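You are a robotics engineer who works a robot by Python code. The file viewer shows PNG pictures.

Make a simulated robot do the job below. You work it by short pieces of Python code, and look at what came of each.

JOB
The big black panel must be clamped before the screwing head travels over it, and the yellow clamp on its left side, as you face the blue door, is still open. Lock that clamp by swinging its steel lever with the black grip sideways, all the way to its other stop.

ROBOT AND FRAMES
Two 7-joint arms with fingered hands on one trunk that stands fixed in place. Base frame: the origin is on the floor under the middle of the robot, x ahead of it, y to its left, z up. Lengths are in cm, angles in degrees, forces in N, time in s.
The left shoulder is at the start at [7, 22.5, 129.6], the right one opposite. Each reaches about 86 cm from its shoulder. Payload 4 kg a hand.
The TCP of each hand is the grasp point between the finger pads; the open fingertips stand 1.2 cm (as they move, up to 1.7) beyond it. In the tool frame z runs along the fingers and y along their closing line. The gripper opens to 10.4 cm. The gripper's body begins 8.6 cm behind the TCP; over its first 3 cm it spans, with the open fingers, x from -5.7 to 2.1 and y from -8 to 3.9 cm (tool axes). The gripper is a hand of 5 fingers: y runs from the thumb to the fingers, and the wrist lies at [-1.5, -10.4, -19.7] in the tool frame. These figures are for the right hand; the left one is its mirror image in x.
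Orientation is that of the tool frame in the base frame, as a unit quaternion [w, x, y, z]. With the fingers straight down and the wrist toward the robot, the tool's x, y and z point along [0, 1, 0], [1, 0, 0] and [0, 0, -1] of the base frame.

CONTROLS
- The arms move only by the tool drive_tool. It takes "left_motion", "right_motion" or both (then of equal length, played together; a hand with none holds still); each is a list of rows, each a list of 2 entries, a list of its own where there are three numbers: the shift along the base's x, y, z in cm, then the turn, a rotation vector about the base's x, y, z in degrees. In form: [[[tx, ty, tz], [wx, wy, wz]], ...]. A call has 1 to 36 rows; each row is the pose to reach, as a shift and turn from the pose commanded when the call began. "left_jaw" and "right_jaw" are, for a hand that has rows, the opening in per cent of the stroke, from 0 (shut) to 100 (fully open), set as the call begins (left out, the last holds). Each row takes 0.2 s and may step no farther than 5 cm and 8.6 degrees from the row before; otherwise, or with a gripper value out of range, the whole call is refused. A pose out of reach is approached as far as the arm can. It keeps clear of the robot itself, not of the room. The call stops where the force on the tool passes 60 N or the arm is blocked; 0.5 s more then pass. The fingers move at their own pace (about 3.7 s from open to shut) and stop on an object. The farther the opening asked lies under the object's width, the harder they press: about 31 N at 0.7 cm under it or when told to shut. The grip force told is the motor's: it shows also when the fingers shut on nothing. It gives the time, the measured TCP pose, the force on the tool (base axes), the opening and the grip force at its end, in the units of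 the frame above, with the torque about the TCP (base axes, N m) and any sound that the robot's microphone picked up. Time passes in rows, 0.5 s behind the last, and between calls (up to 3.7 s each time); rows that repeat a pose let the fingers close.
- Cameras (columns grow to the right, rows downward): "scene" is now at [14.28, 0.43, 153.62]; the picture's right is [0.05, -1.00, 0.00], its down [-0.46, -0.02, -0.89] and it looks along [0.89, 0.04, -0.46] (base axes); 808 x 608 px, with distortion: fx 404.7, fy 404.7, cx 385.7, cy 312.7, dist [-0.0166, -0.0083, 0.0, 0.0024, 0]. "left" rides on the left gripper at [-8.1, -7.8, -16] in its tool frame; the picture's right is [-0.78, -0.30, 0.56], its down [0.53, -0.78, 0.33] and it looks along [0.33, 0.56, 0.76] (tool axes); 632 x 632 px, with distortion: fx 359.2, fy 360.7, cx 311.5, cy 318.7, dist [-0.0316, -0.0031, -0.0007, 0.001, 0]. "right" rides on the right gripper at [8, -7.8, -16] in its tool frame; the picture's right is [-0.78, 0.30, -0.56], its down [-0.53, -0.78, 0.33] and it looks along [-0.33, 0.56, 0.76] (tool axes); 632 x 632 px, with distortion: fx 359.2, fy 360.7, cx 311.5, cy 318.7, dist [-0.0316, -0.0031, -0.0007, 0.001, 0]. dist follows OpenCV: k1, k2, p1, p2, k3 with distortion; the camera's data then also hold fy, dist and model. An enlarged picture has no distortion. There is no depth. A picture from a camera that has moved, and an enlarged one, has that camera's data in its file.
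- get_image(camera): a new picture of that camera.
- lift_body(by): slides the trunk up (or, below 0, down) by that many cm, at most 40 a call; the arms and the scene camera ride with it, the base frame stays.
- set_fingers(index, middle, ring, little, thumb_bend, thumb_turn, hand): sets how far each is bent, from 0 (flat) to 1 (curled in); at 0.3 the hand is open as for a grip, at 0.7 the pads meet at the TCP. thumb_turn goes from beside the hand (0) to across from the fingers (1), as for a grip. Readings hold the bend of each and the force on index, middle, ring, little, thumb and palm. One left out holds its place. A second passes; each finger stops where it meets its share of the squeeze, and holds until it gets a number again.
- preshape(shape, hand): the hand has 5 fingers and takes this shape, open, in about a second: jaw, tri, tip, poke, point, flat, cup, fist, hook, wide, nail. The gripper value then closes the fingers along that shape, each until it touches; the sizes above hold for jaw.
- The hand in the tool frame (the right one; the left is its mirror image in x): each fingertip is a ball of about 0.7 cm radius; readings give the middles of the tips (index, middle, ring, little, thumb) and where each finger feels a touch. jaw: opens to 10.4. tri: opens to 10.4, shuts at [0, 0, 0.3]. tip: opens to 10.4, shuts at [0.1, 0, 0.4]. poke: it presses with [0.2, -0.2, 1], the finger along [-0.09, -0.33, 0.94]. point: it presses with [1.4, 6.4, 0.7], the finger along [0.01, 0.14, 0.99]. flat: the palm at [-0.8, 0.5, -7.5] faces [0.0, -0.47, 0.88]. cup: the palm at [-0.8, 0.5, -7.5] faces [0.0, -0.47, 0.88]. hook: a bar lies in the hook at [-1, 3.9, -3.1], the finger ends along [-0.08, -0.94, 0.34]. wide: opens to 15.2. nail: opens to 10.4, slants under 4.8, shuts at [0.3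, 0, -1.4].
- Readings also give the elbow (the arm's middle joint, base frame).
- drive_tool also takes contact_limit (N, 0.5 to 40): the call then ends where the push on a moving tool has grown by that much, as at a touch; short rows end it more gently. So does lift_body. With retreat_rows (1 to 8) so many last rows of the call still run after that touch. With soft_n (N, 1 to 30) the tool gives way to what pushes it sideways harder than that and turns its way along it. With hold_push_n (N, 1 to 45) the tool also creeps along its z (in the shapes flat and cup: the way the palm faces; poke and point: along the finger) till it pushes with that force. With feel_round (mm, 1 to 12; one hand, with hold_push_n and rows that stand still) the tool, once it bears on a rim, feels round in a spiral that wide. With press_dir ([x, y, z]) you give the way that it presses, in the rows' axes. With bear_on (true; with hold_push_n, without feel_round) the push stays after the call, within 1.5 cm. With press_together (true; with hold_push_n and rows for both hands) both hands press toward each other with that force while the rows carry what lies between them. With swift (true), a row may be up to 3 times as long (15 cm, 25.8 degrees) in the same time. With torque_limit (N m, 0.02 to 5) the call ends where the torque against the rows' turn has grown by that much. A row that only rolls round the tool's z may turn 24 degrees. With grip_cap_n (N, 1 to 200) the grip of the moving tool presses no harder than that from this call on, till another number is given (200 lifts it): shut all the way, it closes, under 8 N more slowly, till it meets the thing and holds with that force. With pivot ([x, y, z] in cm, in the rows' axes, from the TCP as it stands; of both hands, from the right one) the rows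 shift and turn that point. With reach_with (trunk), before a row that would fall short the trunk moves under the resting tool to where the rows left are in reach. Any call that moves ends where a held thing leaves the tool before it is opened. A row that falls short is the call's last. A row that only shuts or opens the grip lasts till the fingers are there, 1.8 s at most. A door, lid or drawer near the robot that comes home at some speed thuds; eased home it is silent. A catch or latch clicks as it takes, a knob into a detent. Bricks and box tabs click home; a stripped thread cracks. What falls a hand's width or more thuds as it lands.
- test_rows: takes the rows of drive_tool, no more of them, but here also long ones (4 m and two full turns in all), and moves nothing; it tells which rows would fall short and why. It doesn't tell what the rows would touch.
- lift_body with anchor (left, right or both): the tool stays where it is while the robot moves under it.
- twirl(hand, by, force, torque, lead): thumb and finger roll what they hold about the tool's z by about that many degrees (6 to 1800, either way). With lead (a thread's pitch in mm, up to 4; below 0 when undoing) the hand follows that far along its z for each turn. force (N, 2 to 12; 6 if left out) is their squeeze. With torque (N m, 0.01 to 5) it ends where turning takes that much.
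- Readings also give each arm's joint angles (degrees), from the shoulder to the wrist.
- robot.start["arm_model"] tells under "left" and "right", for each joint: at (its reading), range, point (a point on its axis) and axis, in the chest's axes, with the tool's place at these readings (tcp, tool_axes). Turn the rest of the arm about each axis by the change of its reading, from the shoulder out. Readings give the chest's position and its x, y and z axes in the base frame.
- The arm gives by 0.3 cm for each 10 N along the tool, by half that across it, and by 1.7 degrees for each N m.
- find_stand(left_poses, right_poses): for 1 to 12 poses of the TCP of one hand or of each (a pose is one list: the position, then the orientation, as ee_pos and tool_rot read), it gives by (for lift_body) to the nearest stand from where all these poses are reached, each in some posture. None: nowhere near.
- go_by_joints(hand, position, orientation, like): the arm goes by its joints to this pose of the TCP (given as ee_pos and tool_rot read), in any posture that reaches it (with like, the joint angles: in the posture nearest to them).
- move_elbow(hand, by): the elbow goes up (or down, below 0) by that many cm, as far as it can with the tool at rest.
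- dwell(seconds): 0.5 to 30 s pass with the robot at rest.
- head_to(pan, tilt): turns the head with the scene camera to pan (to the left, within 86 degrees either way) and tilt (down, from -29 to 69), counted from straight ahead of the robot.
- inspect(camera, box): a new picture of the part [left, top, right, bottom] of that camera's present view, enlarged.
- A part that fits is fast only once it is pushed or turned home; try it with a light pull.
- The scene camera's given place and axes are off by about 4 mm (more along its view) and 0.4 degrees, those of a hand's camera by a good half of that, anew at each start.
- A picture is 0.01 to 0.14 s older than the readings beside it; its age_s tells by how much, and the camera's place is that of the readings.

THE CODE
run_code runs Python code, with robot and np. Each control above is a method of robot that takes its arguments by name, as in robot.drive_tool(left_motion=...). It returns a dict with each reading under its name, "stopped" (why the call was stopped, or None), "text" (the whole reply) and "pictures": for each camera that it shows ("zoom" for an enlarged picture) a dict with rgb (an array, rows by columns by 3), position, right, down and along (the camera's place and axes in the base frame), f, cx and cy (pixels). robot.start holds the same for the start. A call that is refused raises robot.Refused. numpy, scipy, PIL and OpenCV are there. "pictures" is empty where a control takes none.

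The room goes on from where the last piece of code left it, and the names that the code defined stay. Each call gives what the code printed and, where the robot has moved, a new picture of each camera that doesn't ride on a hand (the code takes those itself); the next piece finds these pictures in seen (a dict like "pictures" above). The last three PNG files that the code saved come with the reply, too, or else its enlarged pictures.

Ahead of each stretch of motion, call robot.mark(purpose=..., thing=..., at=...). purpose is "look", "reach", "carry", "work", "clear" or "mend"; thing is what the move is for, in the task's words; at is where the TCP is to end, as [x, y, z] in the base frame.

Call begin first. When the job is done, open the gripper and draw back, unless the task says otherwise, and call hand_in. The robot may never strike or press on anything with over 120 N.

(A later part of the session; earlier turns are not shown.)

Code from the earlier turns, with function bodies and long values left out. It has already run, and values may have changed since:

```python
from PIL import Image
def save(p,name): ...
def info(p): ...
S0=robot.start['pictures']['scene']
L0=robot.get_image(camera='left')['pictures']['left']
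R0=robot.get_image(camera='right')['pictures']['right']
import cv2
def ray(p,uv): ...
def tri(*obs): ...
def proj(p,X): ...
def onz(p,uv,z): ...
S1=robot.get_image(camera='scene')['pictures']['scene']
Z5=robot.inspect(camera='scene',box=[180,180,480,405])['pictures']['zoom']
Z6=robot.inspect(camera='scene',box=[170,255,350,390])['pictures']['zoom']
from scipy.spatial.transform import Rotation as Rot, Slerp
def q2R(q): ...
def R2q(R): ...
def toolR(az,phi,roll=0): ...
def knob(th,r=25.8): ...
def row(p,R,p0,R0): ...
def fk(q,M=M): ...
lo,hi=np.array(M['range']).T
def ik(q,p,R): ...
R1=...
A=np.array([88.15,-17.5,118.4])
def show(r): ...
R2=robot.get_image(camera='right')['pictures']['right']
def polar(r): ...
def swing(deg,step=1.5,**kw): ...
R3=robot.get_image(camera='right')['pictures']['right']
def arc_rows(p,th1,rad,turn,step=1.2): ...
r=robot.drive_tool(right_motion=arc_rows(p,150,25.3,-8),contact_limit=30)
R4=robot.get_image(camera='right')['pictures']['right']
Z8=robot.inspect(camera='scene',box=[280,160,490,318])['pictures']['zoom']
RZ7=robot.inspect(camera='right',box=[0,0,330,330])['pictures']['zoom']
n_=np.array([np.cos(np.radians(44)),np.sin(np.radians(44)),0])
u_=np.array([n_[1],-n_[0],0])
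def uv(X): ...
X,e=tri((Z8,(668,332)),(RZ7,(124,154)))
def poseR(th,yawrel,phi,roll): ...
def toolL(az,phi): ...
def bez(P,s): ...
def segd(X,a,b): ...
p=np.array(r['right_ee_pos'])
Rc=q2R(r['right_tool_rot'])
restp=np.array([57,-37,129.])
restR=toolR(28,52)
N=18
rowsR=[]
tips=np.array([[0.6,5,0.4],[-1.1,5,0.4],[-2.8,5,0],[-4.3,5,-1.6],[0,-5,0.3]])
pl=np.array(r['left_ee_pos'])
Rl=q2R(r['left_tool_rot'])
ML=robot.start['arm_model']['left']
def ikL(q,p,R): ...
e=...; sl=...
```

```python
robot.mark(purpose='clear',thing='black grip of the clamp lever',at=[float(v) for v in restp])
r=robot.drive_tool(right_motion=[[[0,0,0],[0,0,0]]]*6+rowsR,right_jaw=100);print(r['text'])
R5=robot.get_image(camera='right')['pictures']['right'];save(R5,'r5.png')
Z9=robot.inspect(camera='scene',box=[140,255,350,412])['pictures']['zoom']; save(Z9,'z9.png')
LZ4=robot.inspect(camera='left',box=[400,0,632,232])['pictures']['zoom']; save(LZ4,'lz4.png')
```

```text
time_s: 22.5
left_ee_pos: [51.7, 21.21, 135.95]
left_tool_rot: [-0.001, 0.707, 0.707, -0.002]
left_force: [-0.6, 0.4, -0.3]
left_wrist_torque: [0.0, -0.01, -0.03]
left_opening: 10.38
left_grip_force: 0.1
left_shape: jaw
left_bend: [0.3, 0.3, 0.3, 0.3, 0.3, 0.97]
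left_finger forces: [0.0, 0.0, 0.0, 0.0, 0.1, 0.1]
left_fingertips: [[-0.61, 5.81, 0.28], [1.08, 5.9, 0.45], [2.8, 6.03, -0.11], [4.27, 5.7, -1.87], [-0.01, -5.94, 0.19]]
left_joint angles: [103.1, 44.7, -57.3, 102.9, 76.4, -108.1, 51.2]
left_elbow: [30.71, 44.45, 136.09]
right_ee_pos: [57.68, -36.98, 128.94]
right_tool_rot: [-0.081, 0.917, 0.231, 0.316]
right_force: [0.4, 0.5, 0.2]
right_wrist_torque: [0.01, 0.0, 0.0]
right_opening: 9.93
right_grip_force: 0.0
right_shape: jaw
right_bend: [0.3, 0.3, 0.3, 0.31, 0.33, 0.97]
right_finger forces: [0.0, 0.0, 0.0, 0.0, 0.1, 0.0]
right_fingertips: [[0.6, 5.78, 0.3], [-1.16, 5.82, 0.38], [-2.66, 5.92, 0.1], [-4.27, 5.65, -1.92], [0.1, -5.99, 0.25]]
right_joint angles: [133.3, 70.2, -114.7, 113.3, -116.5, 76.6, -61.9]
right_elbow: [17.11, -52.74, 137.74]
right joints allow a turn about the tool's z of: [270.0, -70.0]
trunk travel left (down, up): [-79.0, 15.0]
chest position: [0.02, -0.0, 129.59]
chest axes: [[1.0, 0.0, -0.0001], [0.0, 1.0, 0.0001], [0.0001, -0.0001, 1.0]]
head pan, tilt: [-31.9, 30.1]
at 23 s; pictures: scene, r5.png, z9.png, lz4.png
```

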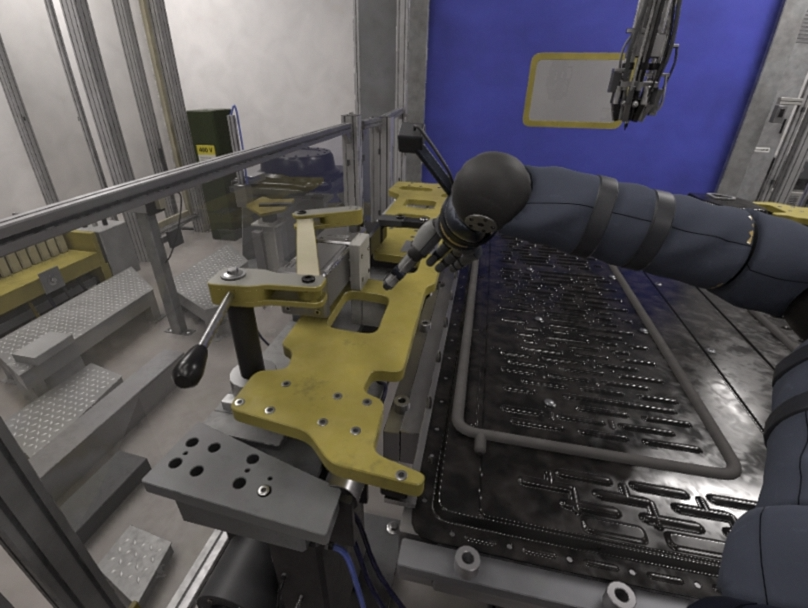

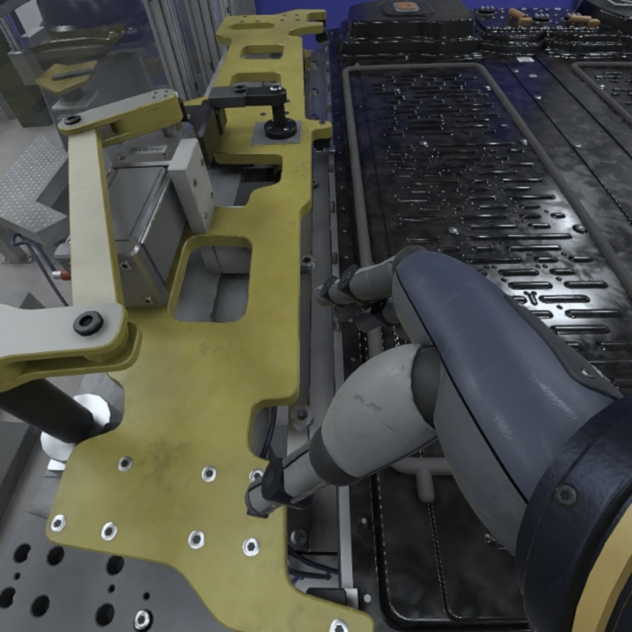

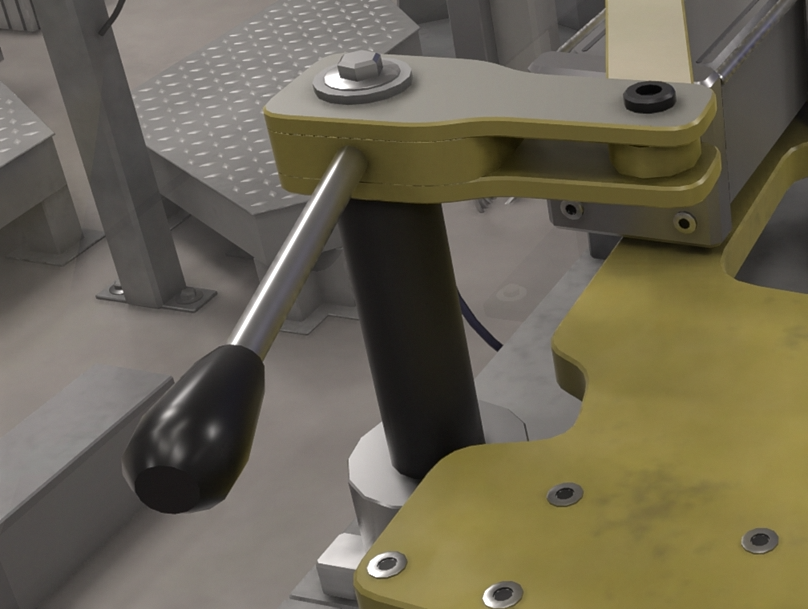

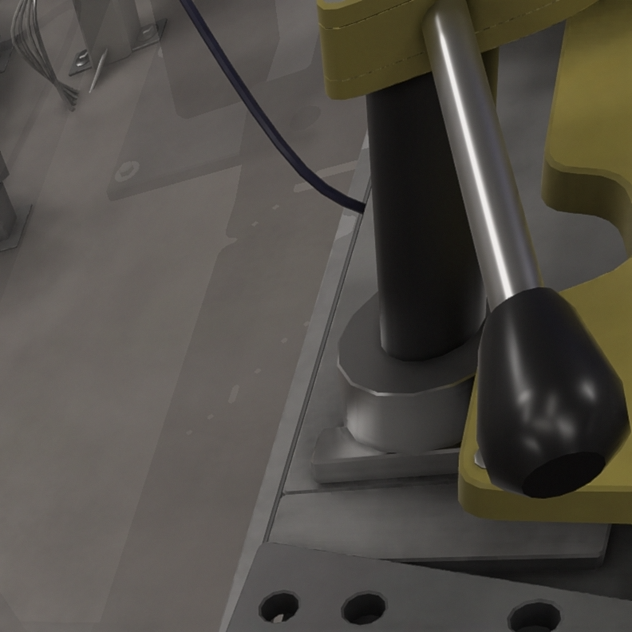

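```python
E,e=tri((Z9,(167,489)),(LZ4,(563,474)));print(E,e,np.degrees(np.arctan2(*(E-A)[[1,0]])),np.hypot(*(E-A)[:2]))
Nk,e=tri((Z9,(243,353)),(LZ4,(517,303)));print(Nk,e,np.degrees(np.arctan2(*(Nk-A)[[1,0]])))
print(onz(LZ4,(563,474),118.4),onz(Z9,(167,489),118.0))
TH1=151.5
pl=np.array(r['left_ee_pos']);Rl=q2R(r['left_tool_rot'])
RgL=toolL(TH1-180-3,58);Rm=RgL.as_matrix()
gL=knob(TH1,25.9)-0.2*Rm[:,0]+0.6*Rm[:,2]
sl=Slerp([0,1],Rot.concatenate([Rl,RgL]))
N=20;rowsL=[]
tipsL=np.array([[-0.6,4.8,0.4],[1.1,4.8,0.4],[2.8,4.8,0],[4.3,5,-1.6],[0,-4.8,0.3]])
for i in range(1,N+1):
    u=i/N;s=u*u*(3-2*u)
    q=bez([pl,[57,6,132],gL-13*Rm[:,2],gL],s);Rq=sl(1-(1-s)**1.5)
    rowsL.append(row(q,Rq,pl,Rl))
    print(i,q.round(1),round(min(segd(x,knob(TH1,26.3),knob(TH1,20)) for x in q+Rq.apply(tipsL))-3.0,1),end='; ')
print();print(robot.test_rows(left_motion=rowsL)['text'])
ext=[]
for d in (-10,-20,-30,-40,-45):
    Rz=Rot.from_euler('z',d,degrees=True)
    ext.append(row(A+Rz.apply(gL-A),Rz*RgL,pl,Rl))
print(robot.test_rows(left_motion=rowsL+ext)['text'])
```

```text
[ 62.72  -3.96 118.27] [0.07, 0.07] 151.96728798279275 28.810006942033183
[ 69.99  -7.73 118.22] [0.07, 0.07] 151.719944255251
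[ 62.7   -3.96 118.4 ] [ 63.01  -3.9  118.  ]
1 [ 51.8  20.9 135.9] 28.6; 2 [ 52.1  19.9 135.6] 27.8; 3 [ 52.6  18.5 135.2] 26.6; 4 [ 53.3  16.7 134.7] 25.0; 5 [ 54.   14.6 134.1] 23.1; 6 [ 54.9  12.4 133.4] 21.2; 7 [ 55.7  10.  132.6] 19.1; 8 [ 56.6   7.8 131.7] 17.1; 9 [ 57.6   5.6 130.7] 15.0; 10 [ 58.5   3.6 129.6] 12.7; 11 [ 59.5   1.7 128.4] 10.5; 12 [6.05e+01 1.00e-01 1.27e+02] 8.4; 13 [ 61.4  -1.3 125.6] 6.4; 14 [ 62.4  -2.4 124.1] 4.8; 15 [ 63.2  -3.4 122.6] 3.4; 16 [ 64.1  -4.1 121.2] 2.4; 17 [ 64.8  -4.7 119.9] 1.9; 18 [ 65.3  -5.1 118.9] 1.8; 19 [ 65.7  -5.3 118.2] 1.7; 20 [ 65.8  -5.4 118. ] 1.7; 
every row is in reach
left fingertips at the last pose, as now bent (base frame): [[69.4, -0.8, 118.1], [68.2, 0.0, 117.1], [66.9, 0.9, 116.5], [64.8, 1.9, 117.3], [62.8, -10.5, 117.8]]
every row is in reach
left fingertips at the last pose, as now bent (base frame): [[86.7, 7.5, 118.1], [86.5, 8.9, 117.1], [86.2, 10.5, 116.5], [85.3, 12.7, 117.3], [75.2, 5.3, 117.8]]
at 23 s; pictures: scene
```

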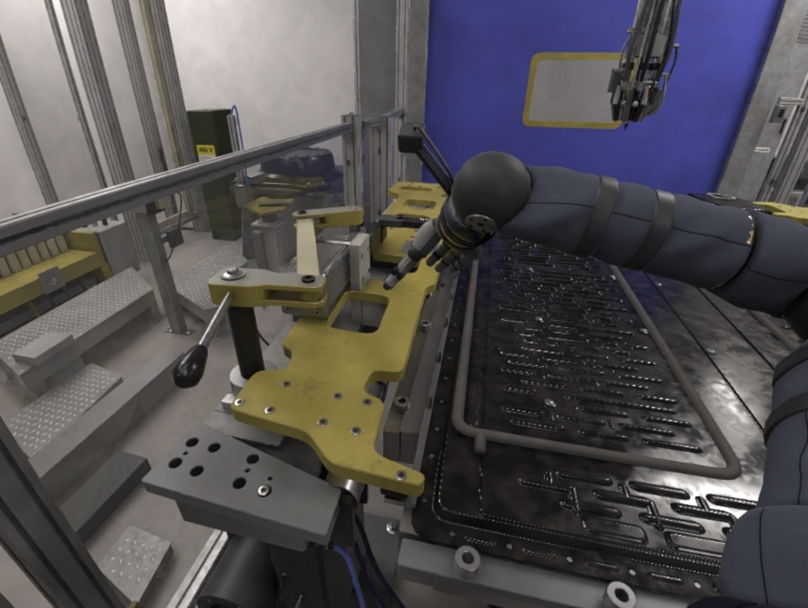

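```python
TH1=151.8
gL=knob(TH1,26.2)-0.2*Rm[:,0]+0.6*Rm[:,2]
rowsL=[]
for i in range(1,N+1):
    u=i/N;s=u*u*(3-2*u)
    rowsL.append(row(bez([pl,[57,6,132],gL-13*Rm[:,2],gL],s),sl(1-(1-s)**1.5),pl,Rl))
def showL(r):
    print('\n'.join(l for l in r['text'].split('\n') if not l.startswith(('right','chest axes','trunk','head'))))
robot.mark(purpose='reach',thing='black grip of the clamp lever',at=[float(v) for v in gL])
r=robot.drive_tool(left_motion=rowsL,left_jaw=78);showL(r);print(gL)
if r['stopped'] is None and np.linalg.norm(r['left_force'])<4 and np.linalg.norm(np.array(r['left_ee_pos'])-gL)<0.7:
    r=robot.drive_tool(left_motion=[[[0,0,0],[0,0,0]]],left_jaw=0);showL(r)
L2=robot.get_image(camera='left')['pictures']['left'];save(L2,'l2.png')
```

```text
time_s: 27.0
left_ee_pos: [65.37, -5.52, 118.05]
left_tool_rot: [0.267, 0.263, 0.924, -0.073]
left_force: [-0.6, 0.5, 0.3]
left_wrist_torque: [0.0, 0.02, 0.0]
left_opening: 8.21
left_grip_force: 0.1
left_shape: jaw
left_bend: [0.39, 0.39, 0.39, 0.39, 0.38, 0.98]
left_finger forces: [0.0, 0.0, 0.0, 0.0, 0.0, 0.0]
left_fingertips: [[-0.55, 4.81, 0.39], [1.11, 4.67, 0.45], [2.71, 4.85, -0.08], [4.29, 4.88, -1.51], [0.04, -4.89, 0.28]]
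left_joint angles: [96.3, 1.1, -90.5, 75.8, 48.7, -96.7, 140.5]
left_elbow: [39.81, 21.16, 133.12]
left joints allow a turn about the tool's z of: [240.0, -70.0]
chest position: [0.13, -0.07, 129.55]
[ 65.4755638   -5.37391998 117.997155  ]
time_s: 30.2
left_ee_pos: [65.37, -5.42, 118.03]
left_tool_rot: [0.268, 0.262, 0.924, -0.072]
left_force: [1.4, 0.2, 0.1]
left_mean force: [0.36, 0.1, 0.02]
left_wrist_torque: [0.02, -0.05, 0.06]
left_opening: 2.72
left_grip_force: 23.2
left_shape: jaw
left_bend: [0.57, 0.58, 0.64, 0.62, 0.58, 1.0]
left_finger forces: [13.9, 5.9, 1.3, 0.0, 21.2, 0.0]
left_fingertips: [[-0.73, 2.42, 0.35], [1.05, 2.27, 0.34], [2.7, 1.6, -0.05], [4.11, 1.96, -1.19], [-0.14, -2.23, 0.27]]
left_touch: [[-0.62, 2.03, 0.53], [1.03, 1.92, 0.25], [2.26, 1.3, -0.1], -, [0.01, -1.73, 0.18]]
left_joint angles: [96.3, 1.1, -90.6, 75.9, 48.6, -96.8, 140.7]
left_elbow: [39.81, 21.16, 133.12]
left joints allow a turn about the tool's z of: [240.0, -70.0]
chest position: [0.16, -0.07, 129.55]
at 30 s; pictures: scene, l2.png
```

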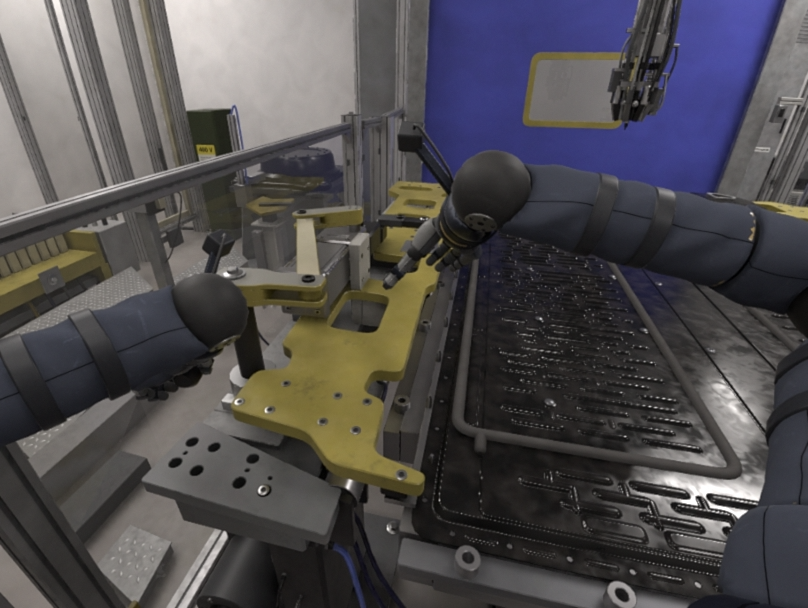

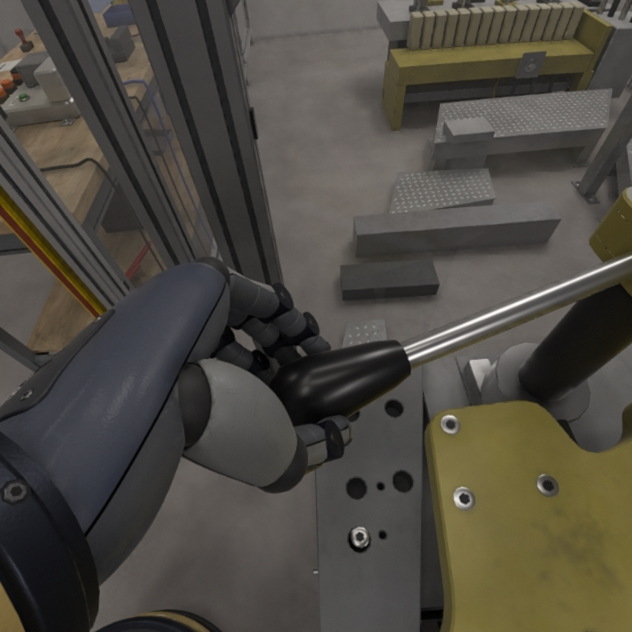

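```python
def polarL(r):
    p=np.array(r['left_ee_pos']);d=p-A;th=np.arctan2(d[1],d[0])
    er=np.array([np.cos(th),np.sin(th),0]);et=np.array([-np.sin(th),np.cos(th),0]);F=np.array(r['left_force'])
    return {k:float(v) for k,v in dict(th=round(np.degrees(th)%360,1),r=round(np.hypot(*d[:2]),2),z=p[2],Fr=round(F@er,1),Ft=round(F@et,1),Fz=F[2]).items()}
def swingL(deg,n,**kw):
    p=np.array(r['left_ee_pos'])
    rows=[[[0,0,0],[0,0,deg*i/n]] for i in range(1,n+1)]
    return robot.drive_tool(left_motion=rows,pivot=[float(v) for v in A-p],**kw)
print(polarL(r))
robot.mark(purpose='work',thing='steel lever with the black grip',at=[float(v) for v in knob(120,25.8)])
r=swingL(-40,36,contact_limit=20);showL(r);print(polarL(r))
L3=robot.get_image(camera='left')['pictures']['left'];save(L3,'l3.png')
R6=robot.get_image(camera='right')['pictures']['right'];save(R6,'r6.png')
```

```text
{'th': 152.1, 'r': 25.78, 'z': 118.03, 'Fr': -1.1, 'Ft': -0.8, 'Fz': 0.1}
time_s: 32.8
left_ee_pos: [66.82, -3.3, 118.03]
left_tool_rot: [0.259, 0.34, 0.899, -0.097]
left_force: [-2.6, -4.9, 1.7]
left_wrist_torque: [0.07, -0.06, 0.08]
left_opening: 2.43
left_grip_force: 31.2
left_shape: jaw
left_bend: [0.6, 0.62, 0.65, 0.62, 0.55, 1.0]
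left_finger forces: [18.2, 6.1, 0.0, 0.0, 28.3, 0.0]
left_fingertips: [[-0.45, 2.02, 0.31], [1.09, 1.79, 0.31], [2.67, 1.36, -0.05], [4.11, 1.96, -1.19], [-0.29, -2.57, 0.22]]
left_touch: [[-0.32, 1.64, 0.4], [0.96, 1.31, 0.05], -, -, [-0.24, -2.06, 0.09]]
left_joint angles: [95.1, 9.1, -89.3, 81.3, 47.5, -88.2, 131.7]
left_elbow: [39.81, 25.87, 132.71]
left joints allow a turn about the tool's z of: [210.0, -90.0]
chest position: [-0.2, -0.26, 129.48]
stopped in row 10 (left hand): the force on the tool changed by as much as was asked; the commanded pose now lies on the row's line, as far along as the tool got
{'th': 146.3, 'r': 25.62, 'z': 118.03, 'Fr': -0.6, 'Ft': 5.5, 'Fz': 1.7}
at 33 s; pictures: scene, l3.png, r6.png
```

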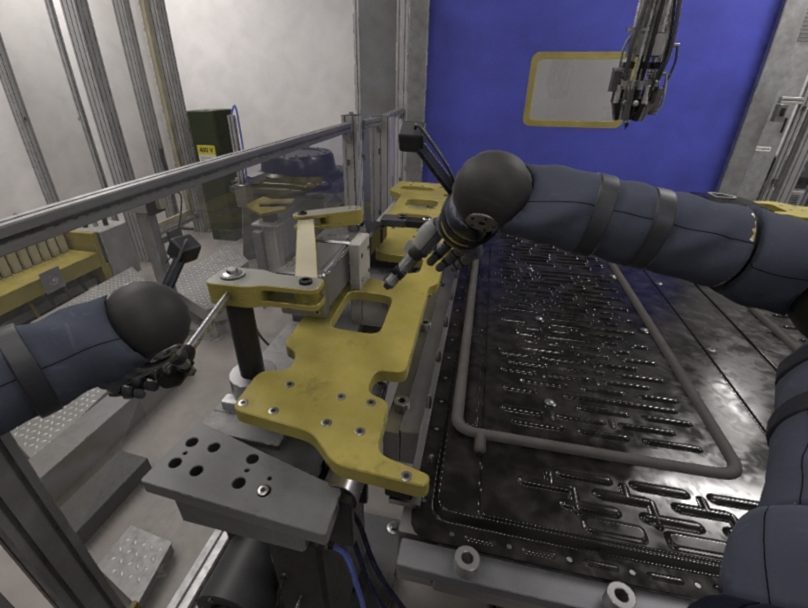

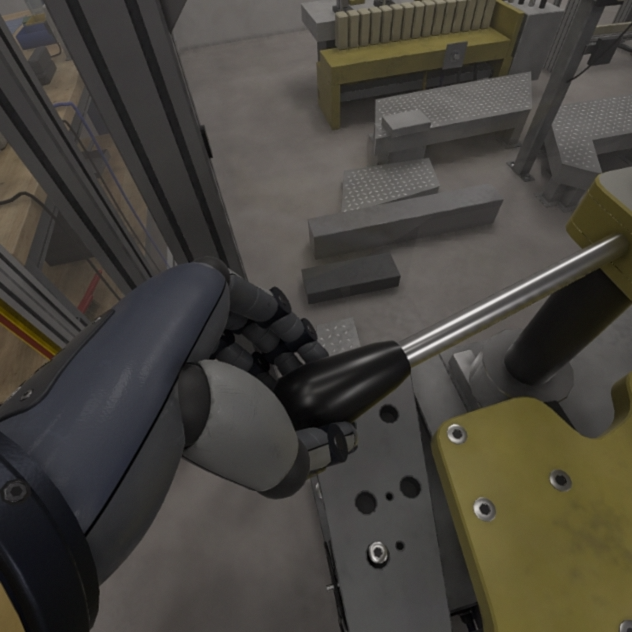

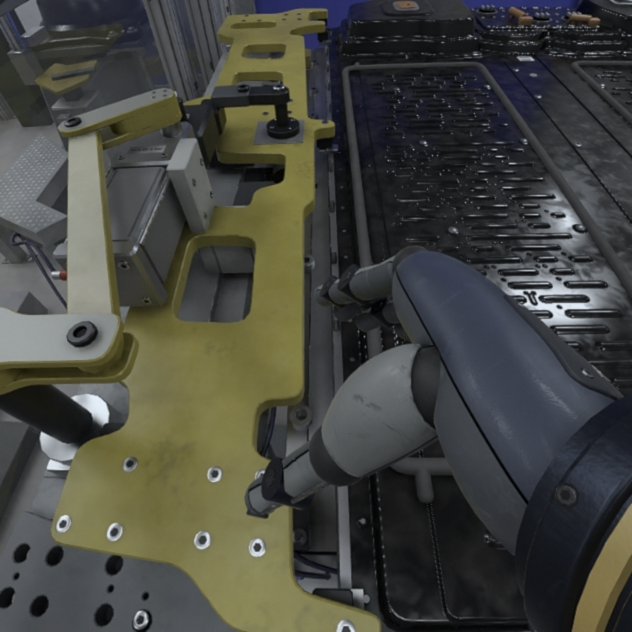

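```python
Z10=robot.inspect(camera='scene',box=[140,255,350,412])['pictures']['zoom']; save(Z10,'z10.png')
RZ8=robot.inspect(camera='right',box=[220,0,400,200])['pictures']['zoom']; save(RZ8,'rz8.png')
Z11=robot.inspect(camera='scene',box=[320,400,520,570])['pictures']['zoom']; save(Z11,'z11.png')
def ang(X): d=np.array(X)-A; return round(float(np.degrees(np.arctan2(d[1],d[0]))%360),1)
for nm,Pp,pin,sa in [('R5',R5,(88,322),(58,522)),('R6',R6,(81,332),(63,523))]:
    X=onz(Pp,pin,121.2);print(nm,X,ang(X),uv(onz(Pp,sa,101.3)))
print('start',ang([81.1,-30.27,0]),uv([77.9,-10.1,101.3]))
for nm,Pp,nk,sa in [('L2',L2,(405,358),(450,424)),('L3',L3,(404,359),(456,434))]:
    X=onz(Pp,nk,118.4);print(nm,X,ang(X),uv(onz(Pp,sa,101.3)))
```

```text
R5 [ 79.15 -29.77 121.2 ] 233.7 [ 62.2  45.8 101.3]
R6 [ 78.45 -29.04 121.2 ] 230.0 [ 62.2  45.  101.3]
start 241.1 [ 61.4  49.  101.3]
L2 [ 69.63  -8.08 118.4 ] 153.0 [ 61.4  46.  101.3]
L3 [ 70.18  -6.63 118.4 ] 148.8 [ 61.2  45.1 101.3]
at 33 s; pictures: z10.png, rz8.png, z11.png
```

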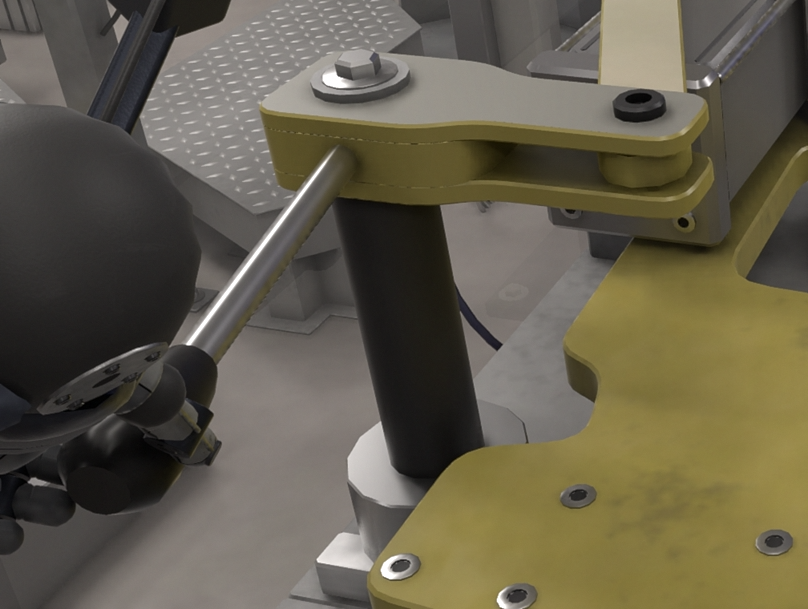

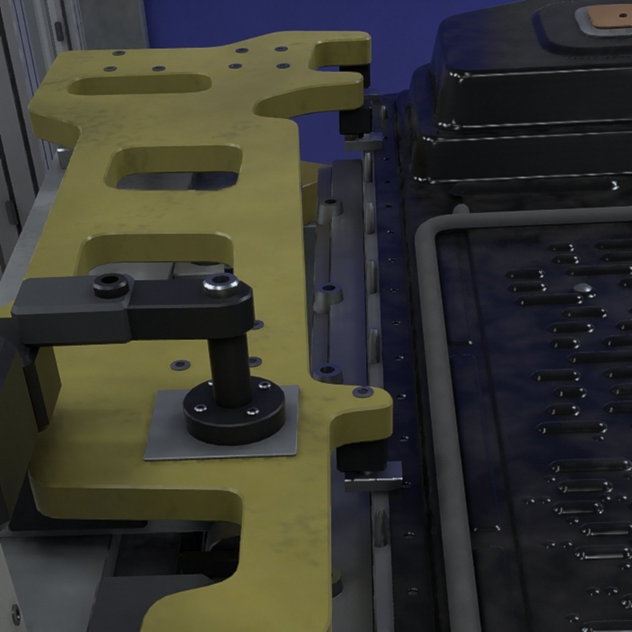

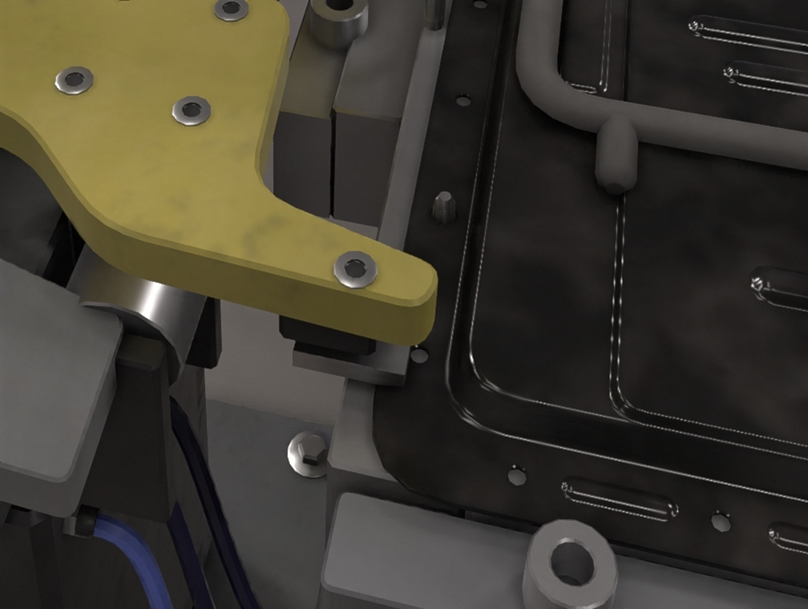

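```python
p=np.array(r['left_ee_pos'])
rows=arc_rows(p,139.8,25.7,0,step=0.55)
rows+= [rows[-1]]*2
robot.mark(purpose='work',thing='steel lever with the black grip',at=[float(v) for v in knob(145,25.7)])
r=robot.drive_tool(left_motion=rows,contact_limit=35);showL(r);print(polarL(r))
L4=robot.get_image(camera='left')['pictures']['left'];save(L4,'l4.png')
R7=robot.get_image(camera='right')['pictures']['right'];save(R7,'r7.png')
Z12=robot.inspect(camera='scene',box=[140,255,350,412])['pictures']['zoom']; save(Z12,'z12.png')
```

```text
time_s: 35.8
left_ee_pos: [68.34, -1.05, 117.96]
left_tool_rot: [0.26, 0.345, 0.897, -0.098]
left_force: [-0.9, -5.7, 2.3]
left_mean force: [-0.38, -6.51, 1.72]
left_wrist_torque: [0.01, -0.07, -0.12]
left_opening: 2.35
left_grip_force: 31.3
left_shape: jaw
left_bend: [0.6, 0.61, 0.65, 0.62, 0.55, 1.0]
left_finger forces: [16.9, 7.4, 0.1, 0.1, 28.3, 0.0]
left_fingertips: [[-0.61, 2.01, 0.45], [1.14, 2.03, 0.34], [2.67, 1.36, -0.05], [4.11, 1.96, -1.19], [-0.19, -2.54, 0.36]]
left_touch: [[-0.53, 1.65, 0.55], [0.99, 1.47, 0.16], -, -, [0.0, -2.11, 0.21]]
left_joint angles: [94.7, 11.9, -88.9, 80.7, 47.0, -85.8, 128.5]
left_elbow: [39.58, 27.54, 132.41]
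left joints allow a turn about the tool's z of: [190.0, -80.0]
chest position: [-0.05, -0.03, 129.43]
{'th': 140.3, 'r': 25.75, 'z': 117.96, 'Fr': -2.9, 'Ft': 5.0, 'Fz': 2.3}
at 36 s; pictures: scene, l4.png, r7.png, z12.png
```

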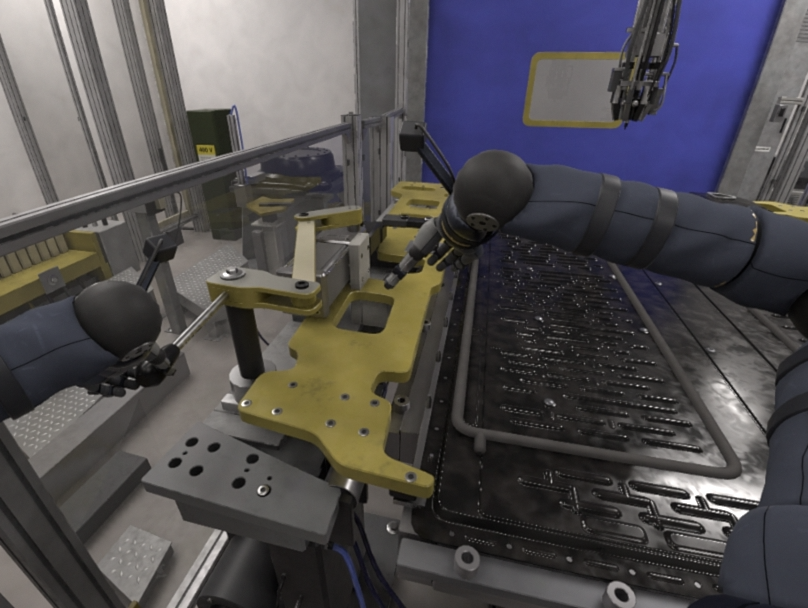

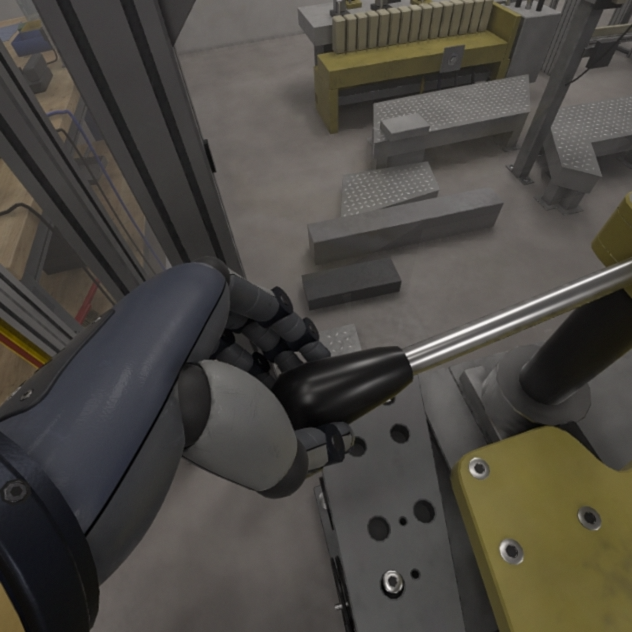

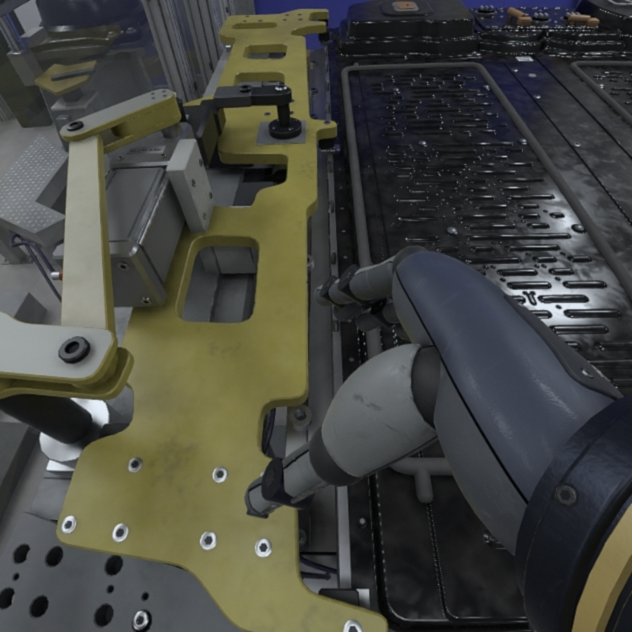

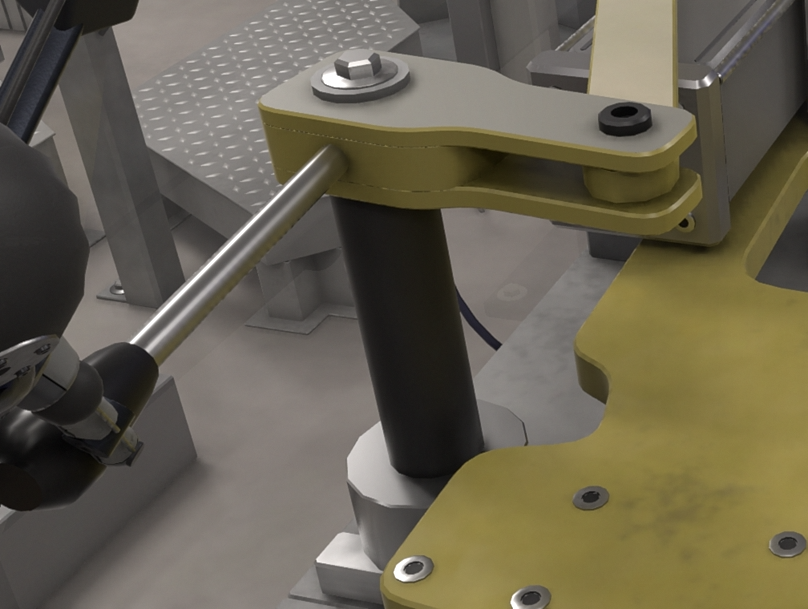

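```python
robot.mark(purpose='work',thing='steel lever with the black grip',at=[float(v) for v in knob(119,25.7)])
r=swingL(-21,36,contact_limit=32);showL(r);print(polarL(r))
L5=robot.get_image(camera='left')['pictures']['left'];save(L5,'l5.png')
R8=robot.get_image(camera='right')['pictures']['right'];save(R8,'r8.png')
Z13=robot.inspect(camera='scene',box=[140,255,350,412])['pictures']['zoom']; save(Z13,'z13.png')
```

```text
time_s: 41.7
left_ee_pos: [71.46, 1.81, 118.1]
left_tool_rot: [0.245, 0.462, 0.841, -0.136]
left_force: [-13.6, -6.6, 3.1]
left_wrist_torque: [0.05, -0.1, 0.17]
left_opening: 2.25
left_grip_force: 30.8
left_shape: jaw
left_bend: [0.67, 0.66, 0.64, 0.62, 0.55, 0.99]
left_finger forces: [15.9, 2.7, 0.0, 0.1, 32.1, 0.1]
left_fingertips: [[-0.65, 1.4, 0.24], [1.09, 1.47, 0.14], [2.63, 1.45, -0.01], [4.11, 1.96, -1.19], [-0.33, -3.02, 0.26]]
left_touch: [[-0.54, 0.99, 0.32], [0.91, 0.97, 0.03], -, -, [-0.17, -2.65, 0.11]]
left_joint angles: [94.0, 19.5, -88.2, 77.2, 52.7, -67.6, 108.5]
left_elbow: [38.44, 31.64, 131.23]
left joints allow a turn about the tool's z of: [60.0, -70.0]
chest position: [-0.43, -0.35, 129.26]
heard: click
stopped in row 27 (left hand): the force on the tool changed by as much as was asked; the commanded pose now lies on the row's line, as far along as the tool got
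{'th': 130.8, 'r': 25.52, 'z': 118.1, 'Fr': 3.9, 'Ft': 14.6, 'Fz': 3.1}
at 42 s; pictures: scene, l5.png, r8.png, z13.png
```

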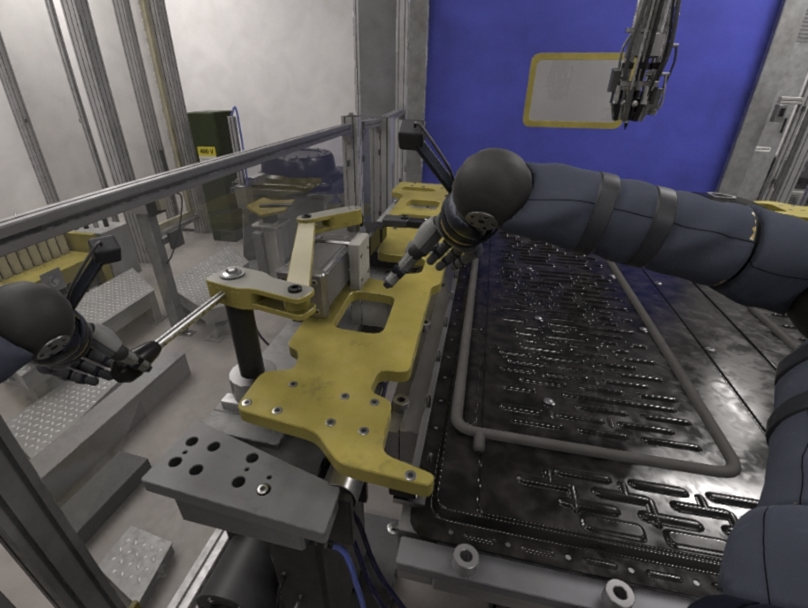

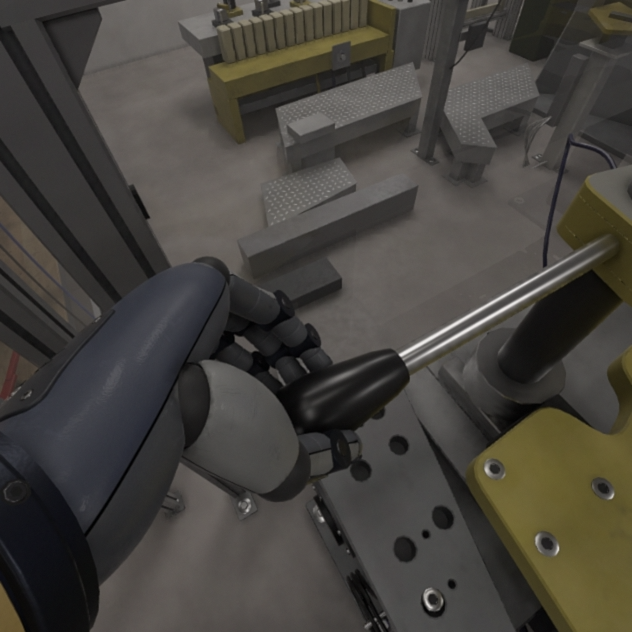

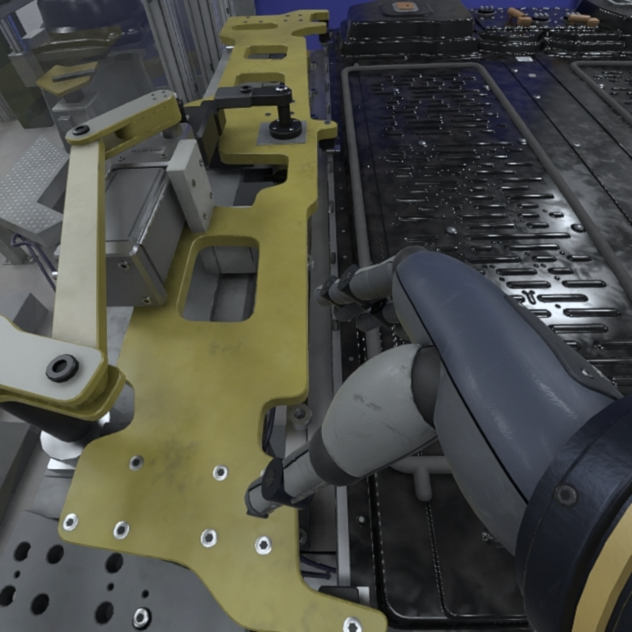

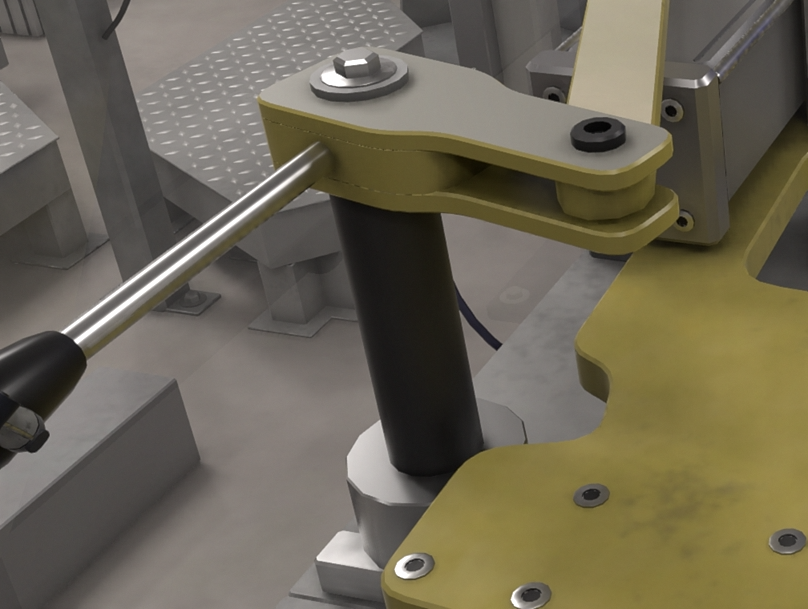

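```python
for nm,Pp,bolt,pin,nk,sa in [('start',Z6,(284,63),(636,79),(254,398),None),('Z9',Z9,(360,57),(650,90),(243,353),(386,564)),('Z10',Z10,(358,57),(639,98),(197,352),(400,566)),('Z12',Z12,(358,57),(625,111),(141,354),(412,569)),('Z13',Z13,(356,55),(598,127),(70,346),(414,566))]:
    b=onz(Pp,bolt,122);c=onz(Pp,pin,121.1)-b;k=onz(Pp,nk,118.3)-b
    print(nm,round(np.degrees(np.arctan2(c[1],c[0]))%360,1),round(np.degrees(np.arctan2(k[1],k[0])),1),uv(onz(Pp,sa,100.6)) if sa else '')
g_=robot.inspect(camera='right',box=[220,0,400,200]);RZ9=g_['pictures']['zoom']; save(RZ9,'rz9.png');print(g_['text'])
Z14=robot.inspect(camera='scene',box=[320,400,520,570])['pictures']['zoom']; save(Z14,'z14.png')
Z15=robot.inspect(camera='scene',box=[140,255,350,412])['pictures']['zoom']; save(Z15,'z15.png')
```

```text
start 239.4 161.7 
Z9 230.5 152.0 [ 61.2  46.5 100.6]
Z10 226.7 147.1 [ 61.2  45.6 100.6]
Z12 220.9 141.0 [ 61.2  44.9 100.6]
Z13 212.4 133.2 [ 61.2  44.7 100.6]
3.03 times; it has an f, cx and cy of its own
at 42 s; pictures: rz9.png, z14.png, z15.png
```

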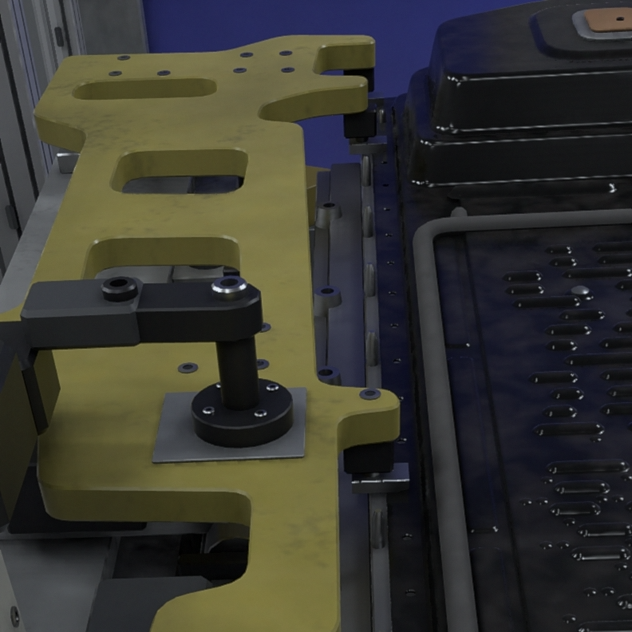

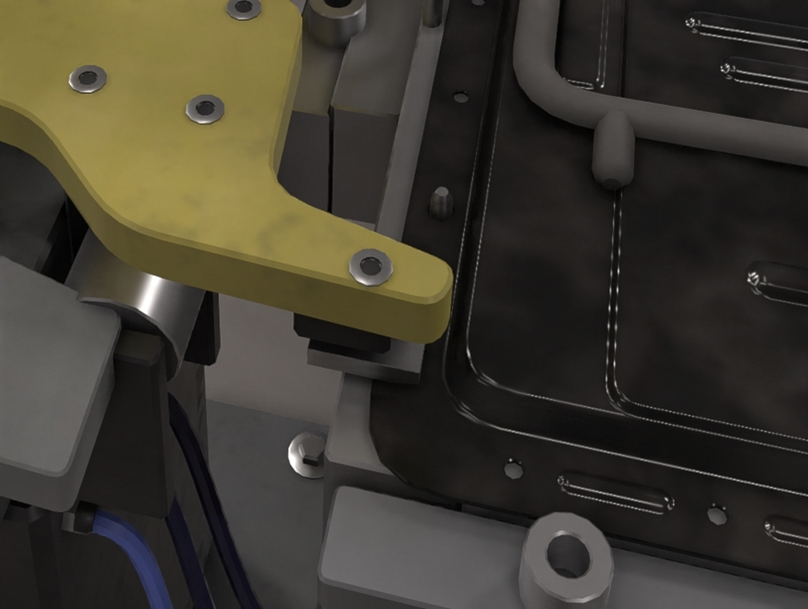

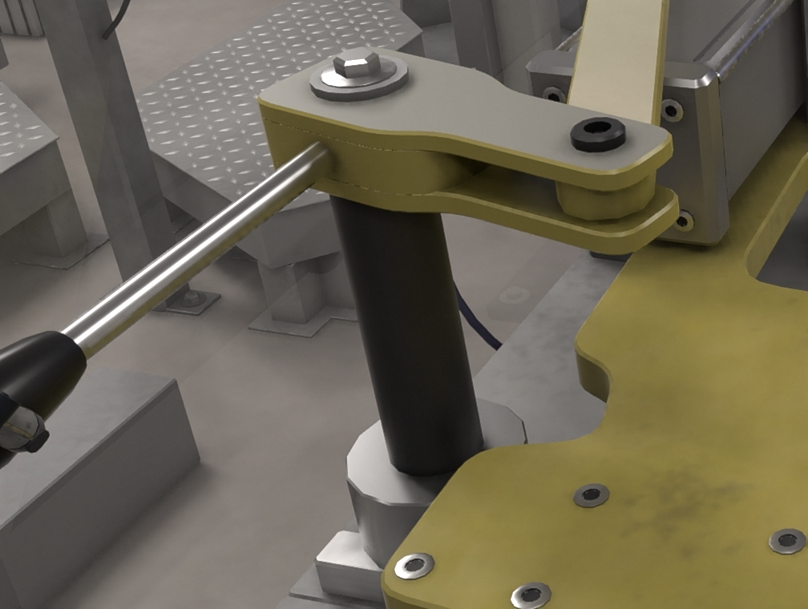

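```python
p=np.array(r['left_ee_pos']);Rc=q2R(r['left_tool_rot']);Rm=Rc.as_matrix()
back=-1.8*Rm[:,1]
rows=[[[float(v) for v in back*i/7],[0,0,0]] for i in range(1,8)]
endp=np.array([56,13,131.]);s0=p+back
N=14
for i in range(1,N+1):
    u=i/N;s=u*u*(3-2*u)
    q=bez([s0,s0-12*Rm[:,2],endp],s)
    rows.append([[float(v) for v in q-p],[0,0,0]])
t=robot.test_rows(left_motion=rows);print(t['text'])
if 'fall short' not in t['text']:
    robot.mark(purpose='clear',thing='black grip of the clamp lever',at=[float(v) for v in endp])
    r=robot.drive_tool(left_motion=rows,left_jaw=100);showL(r)
    Z16=robot.inspect(camera='scene',box=[90,240,350,435])['pictures']['zoom']; save(Z16,'z16.png')
    Z17=robot.inspect(camera='scene',box=[140,255,350,412])['pictures']['zoom']; save(Z17,'z17.png')
    R9=robot.get_image(camera='right')['pictures']['right'];save(R9,'r9.png')
```

```text
every row is in reach
left fingertips at the last pose, as now bent (base frame): [[58.4, 14.0, 130.7], [57.7, 15.3, 129.9], [56.9, 16.5, 129.1], [56.2, 18.3, 129.3], [54.6, 11.8, 130.5]]
time_s: 46.3
left_ee_pos: [56.84, 13.59, 130.68]
left_tool_rot: [0.242, 0.458, 0.845, -0.135]
left_force: [-0.1, 0.4, -0.4]
left_wrist_torque: [0.01, -0.01, -0.01]
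left_opening: 10.17
left_grip_force: 0.1
left_shape: jaw
left_bend: [0.3, 0.3, 0.3, 0.3, 0.32, 0.98]
left_finger forces: [0.1, 0.0, 0.0, 0.1, 0.1, 0.1]
left_fingertips: [[-0.64, 5.87, 0.36], [1.1, 5.87, 0.45], [2.86, 5.89, -0.03], [4.27, 5.69, -1.95], [-0.07, -5.93, 0.1]]
left_joint angles: [107.9, 46.4, -79.2, 112.1, 68.4, -85.8, 109.1]
left_elbow: [30.0, 44.93, 137.13]
left joints allow a turn about the tool's z of: [240.0, -90.0]
chest position: [0.05, 0.0, 129.38]
at 46 s; pictures: scene, z16.png, z17.png, r9.png
```

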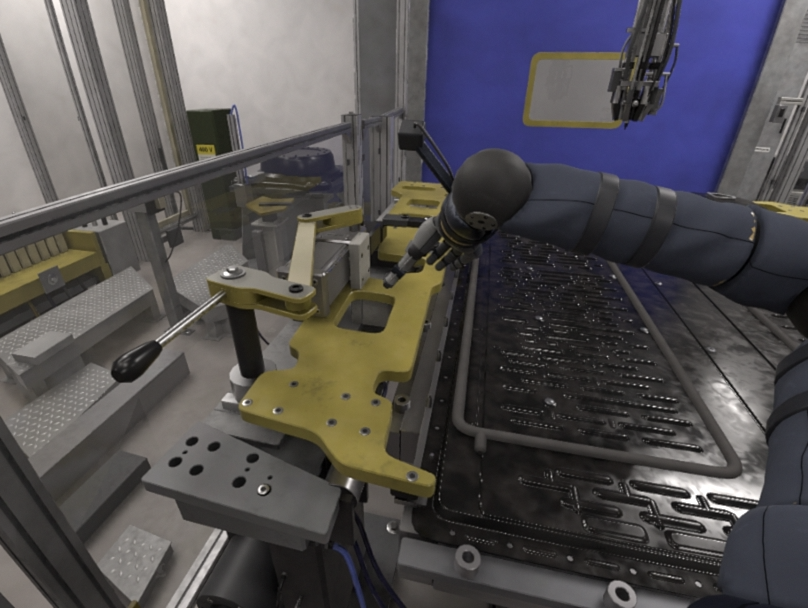

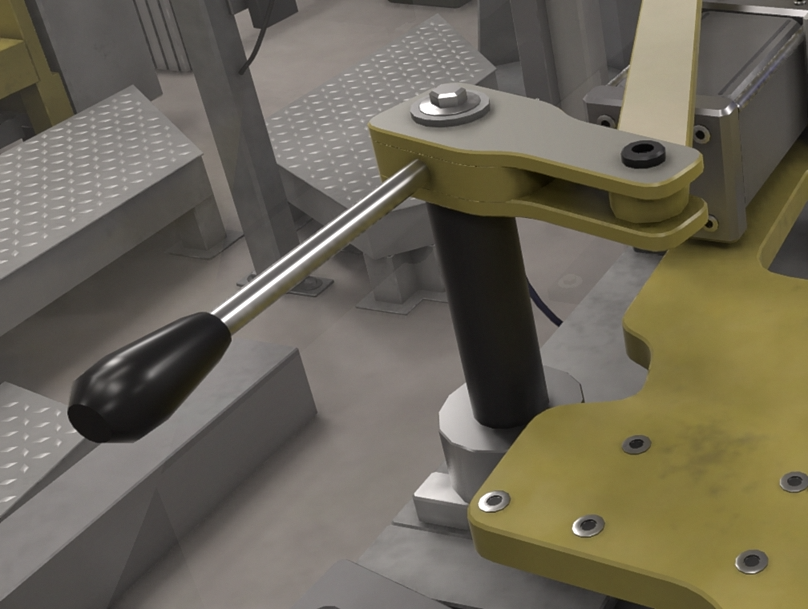

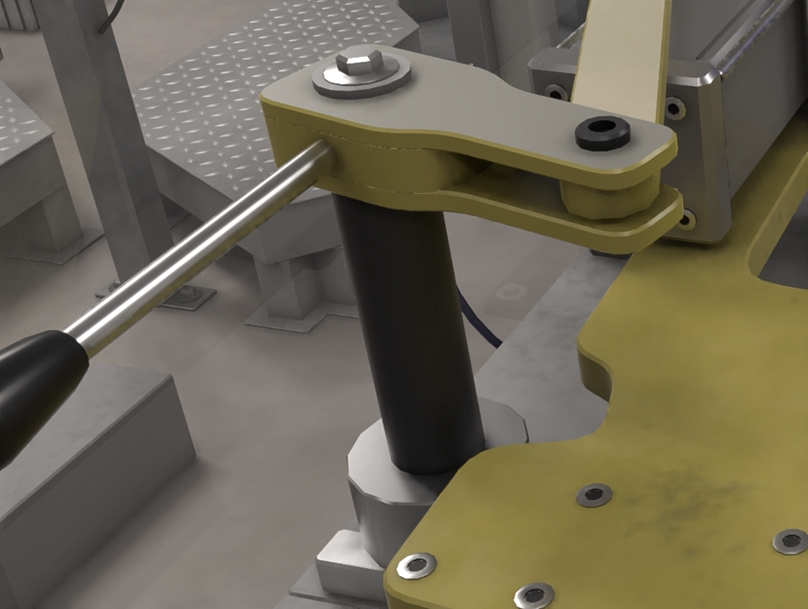

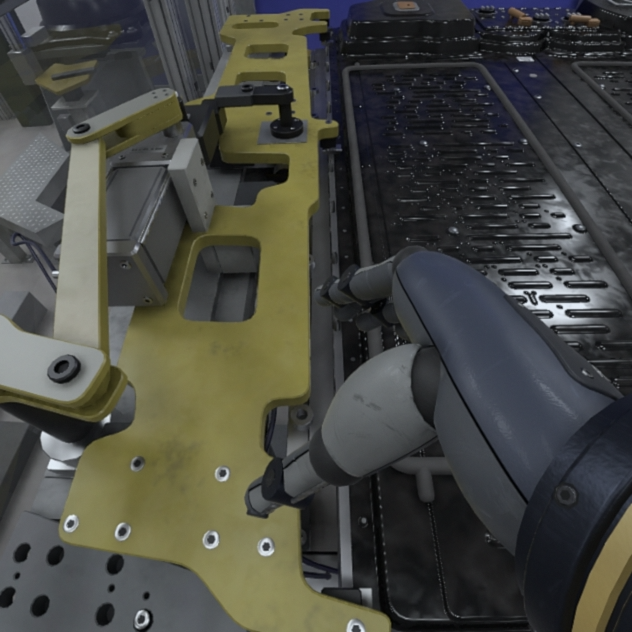

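```python
b=onz(Z17,(359,53),122);c=onz(Z17,(603,126),121.1)-b;k=onz(Z17,(73,344),118.3)-b
print(round(np.degrees(np.arctan2(c[1],c[0]))%360,1),round(np.degrees(np.arctan2(k[1],k[0])),1),uv(onz(Z17,(417,566),100.6)))
ims=[cv2.resize(np.asarray(P_['rgb'])[235:315,25:125].astype(np.uint8),None,fx=4,fy=4,interpolation=cv2.INTER_CUBIC) for P_ in (R5,R6,R7,R9)]
Image.fromarray(np.vstack([np.hstack(ims[:2]),np.hstack(ims[2:])])).save('cmp.png')
save(robot.inspect(camera='right',box=[10,220,130,330])['pictures']['zoom'],'rz10.png')
```

```text
212.5 133.0 [ 61.2  44.7 100.6]
at 46 s; pictures: cmp.png, rz10.png
```

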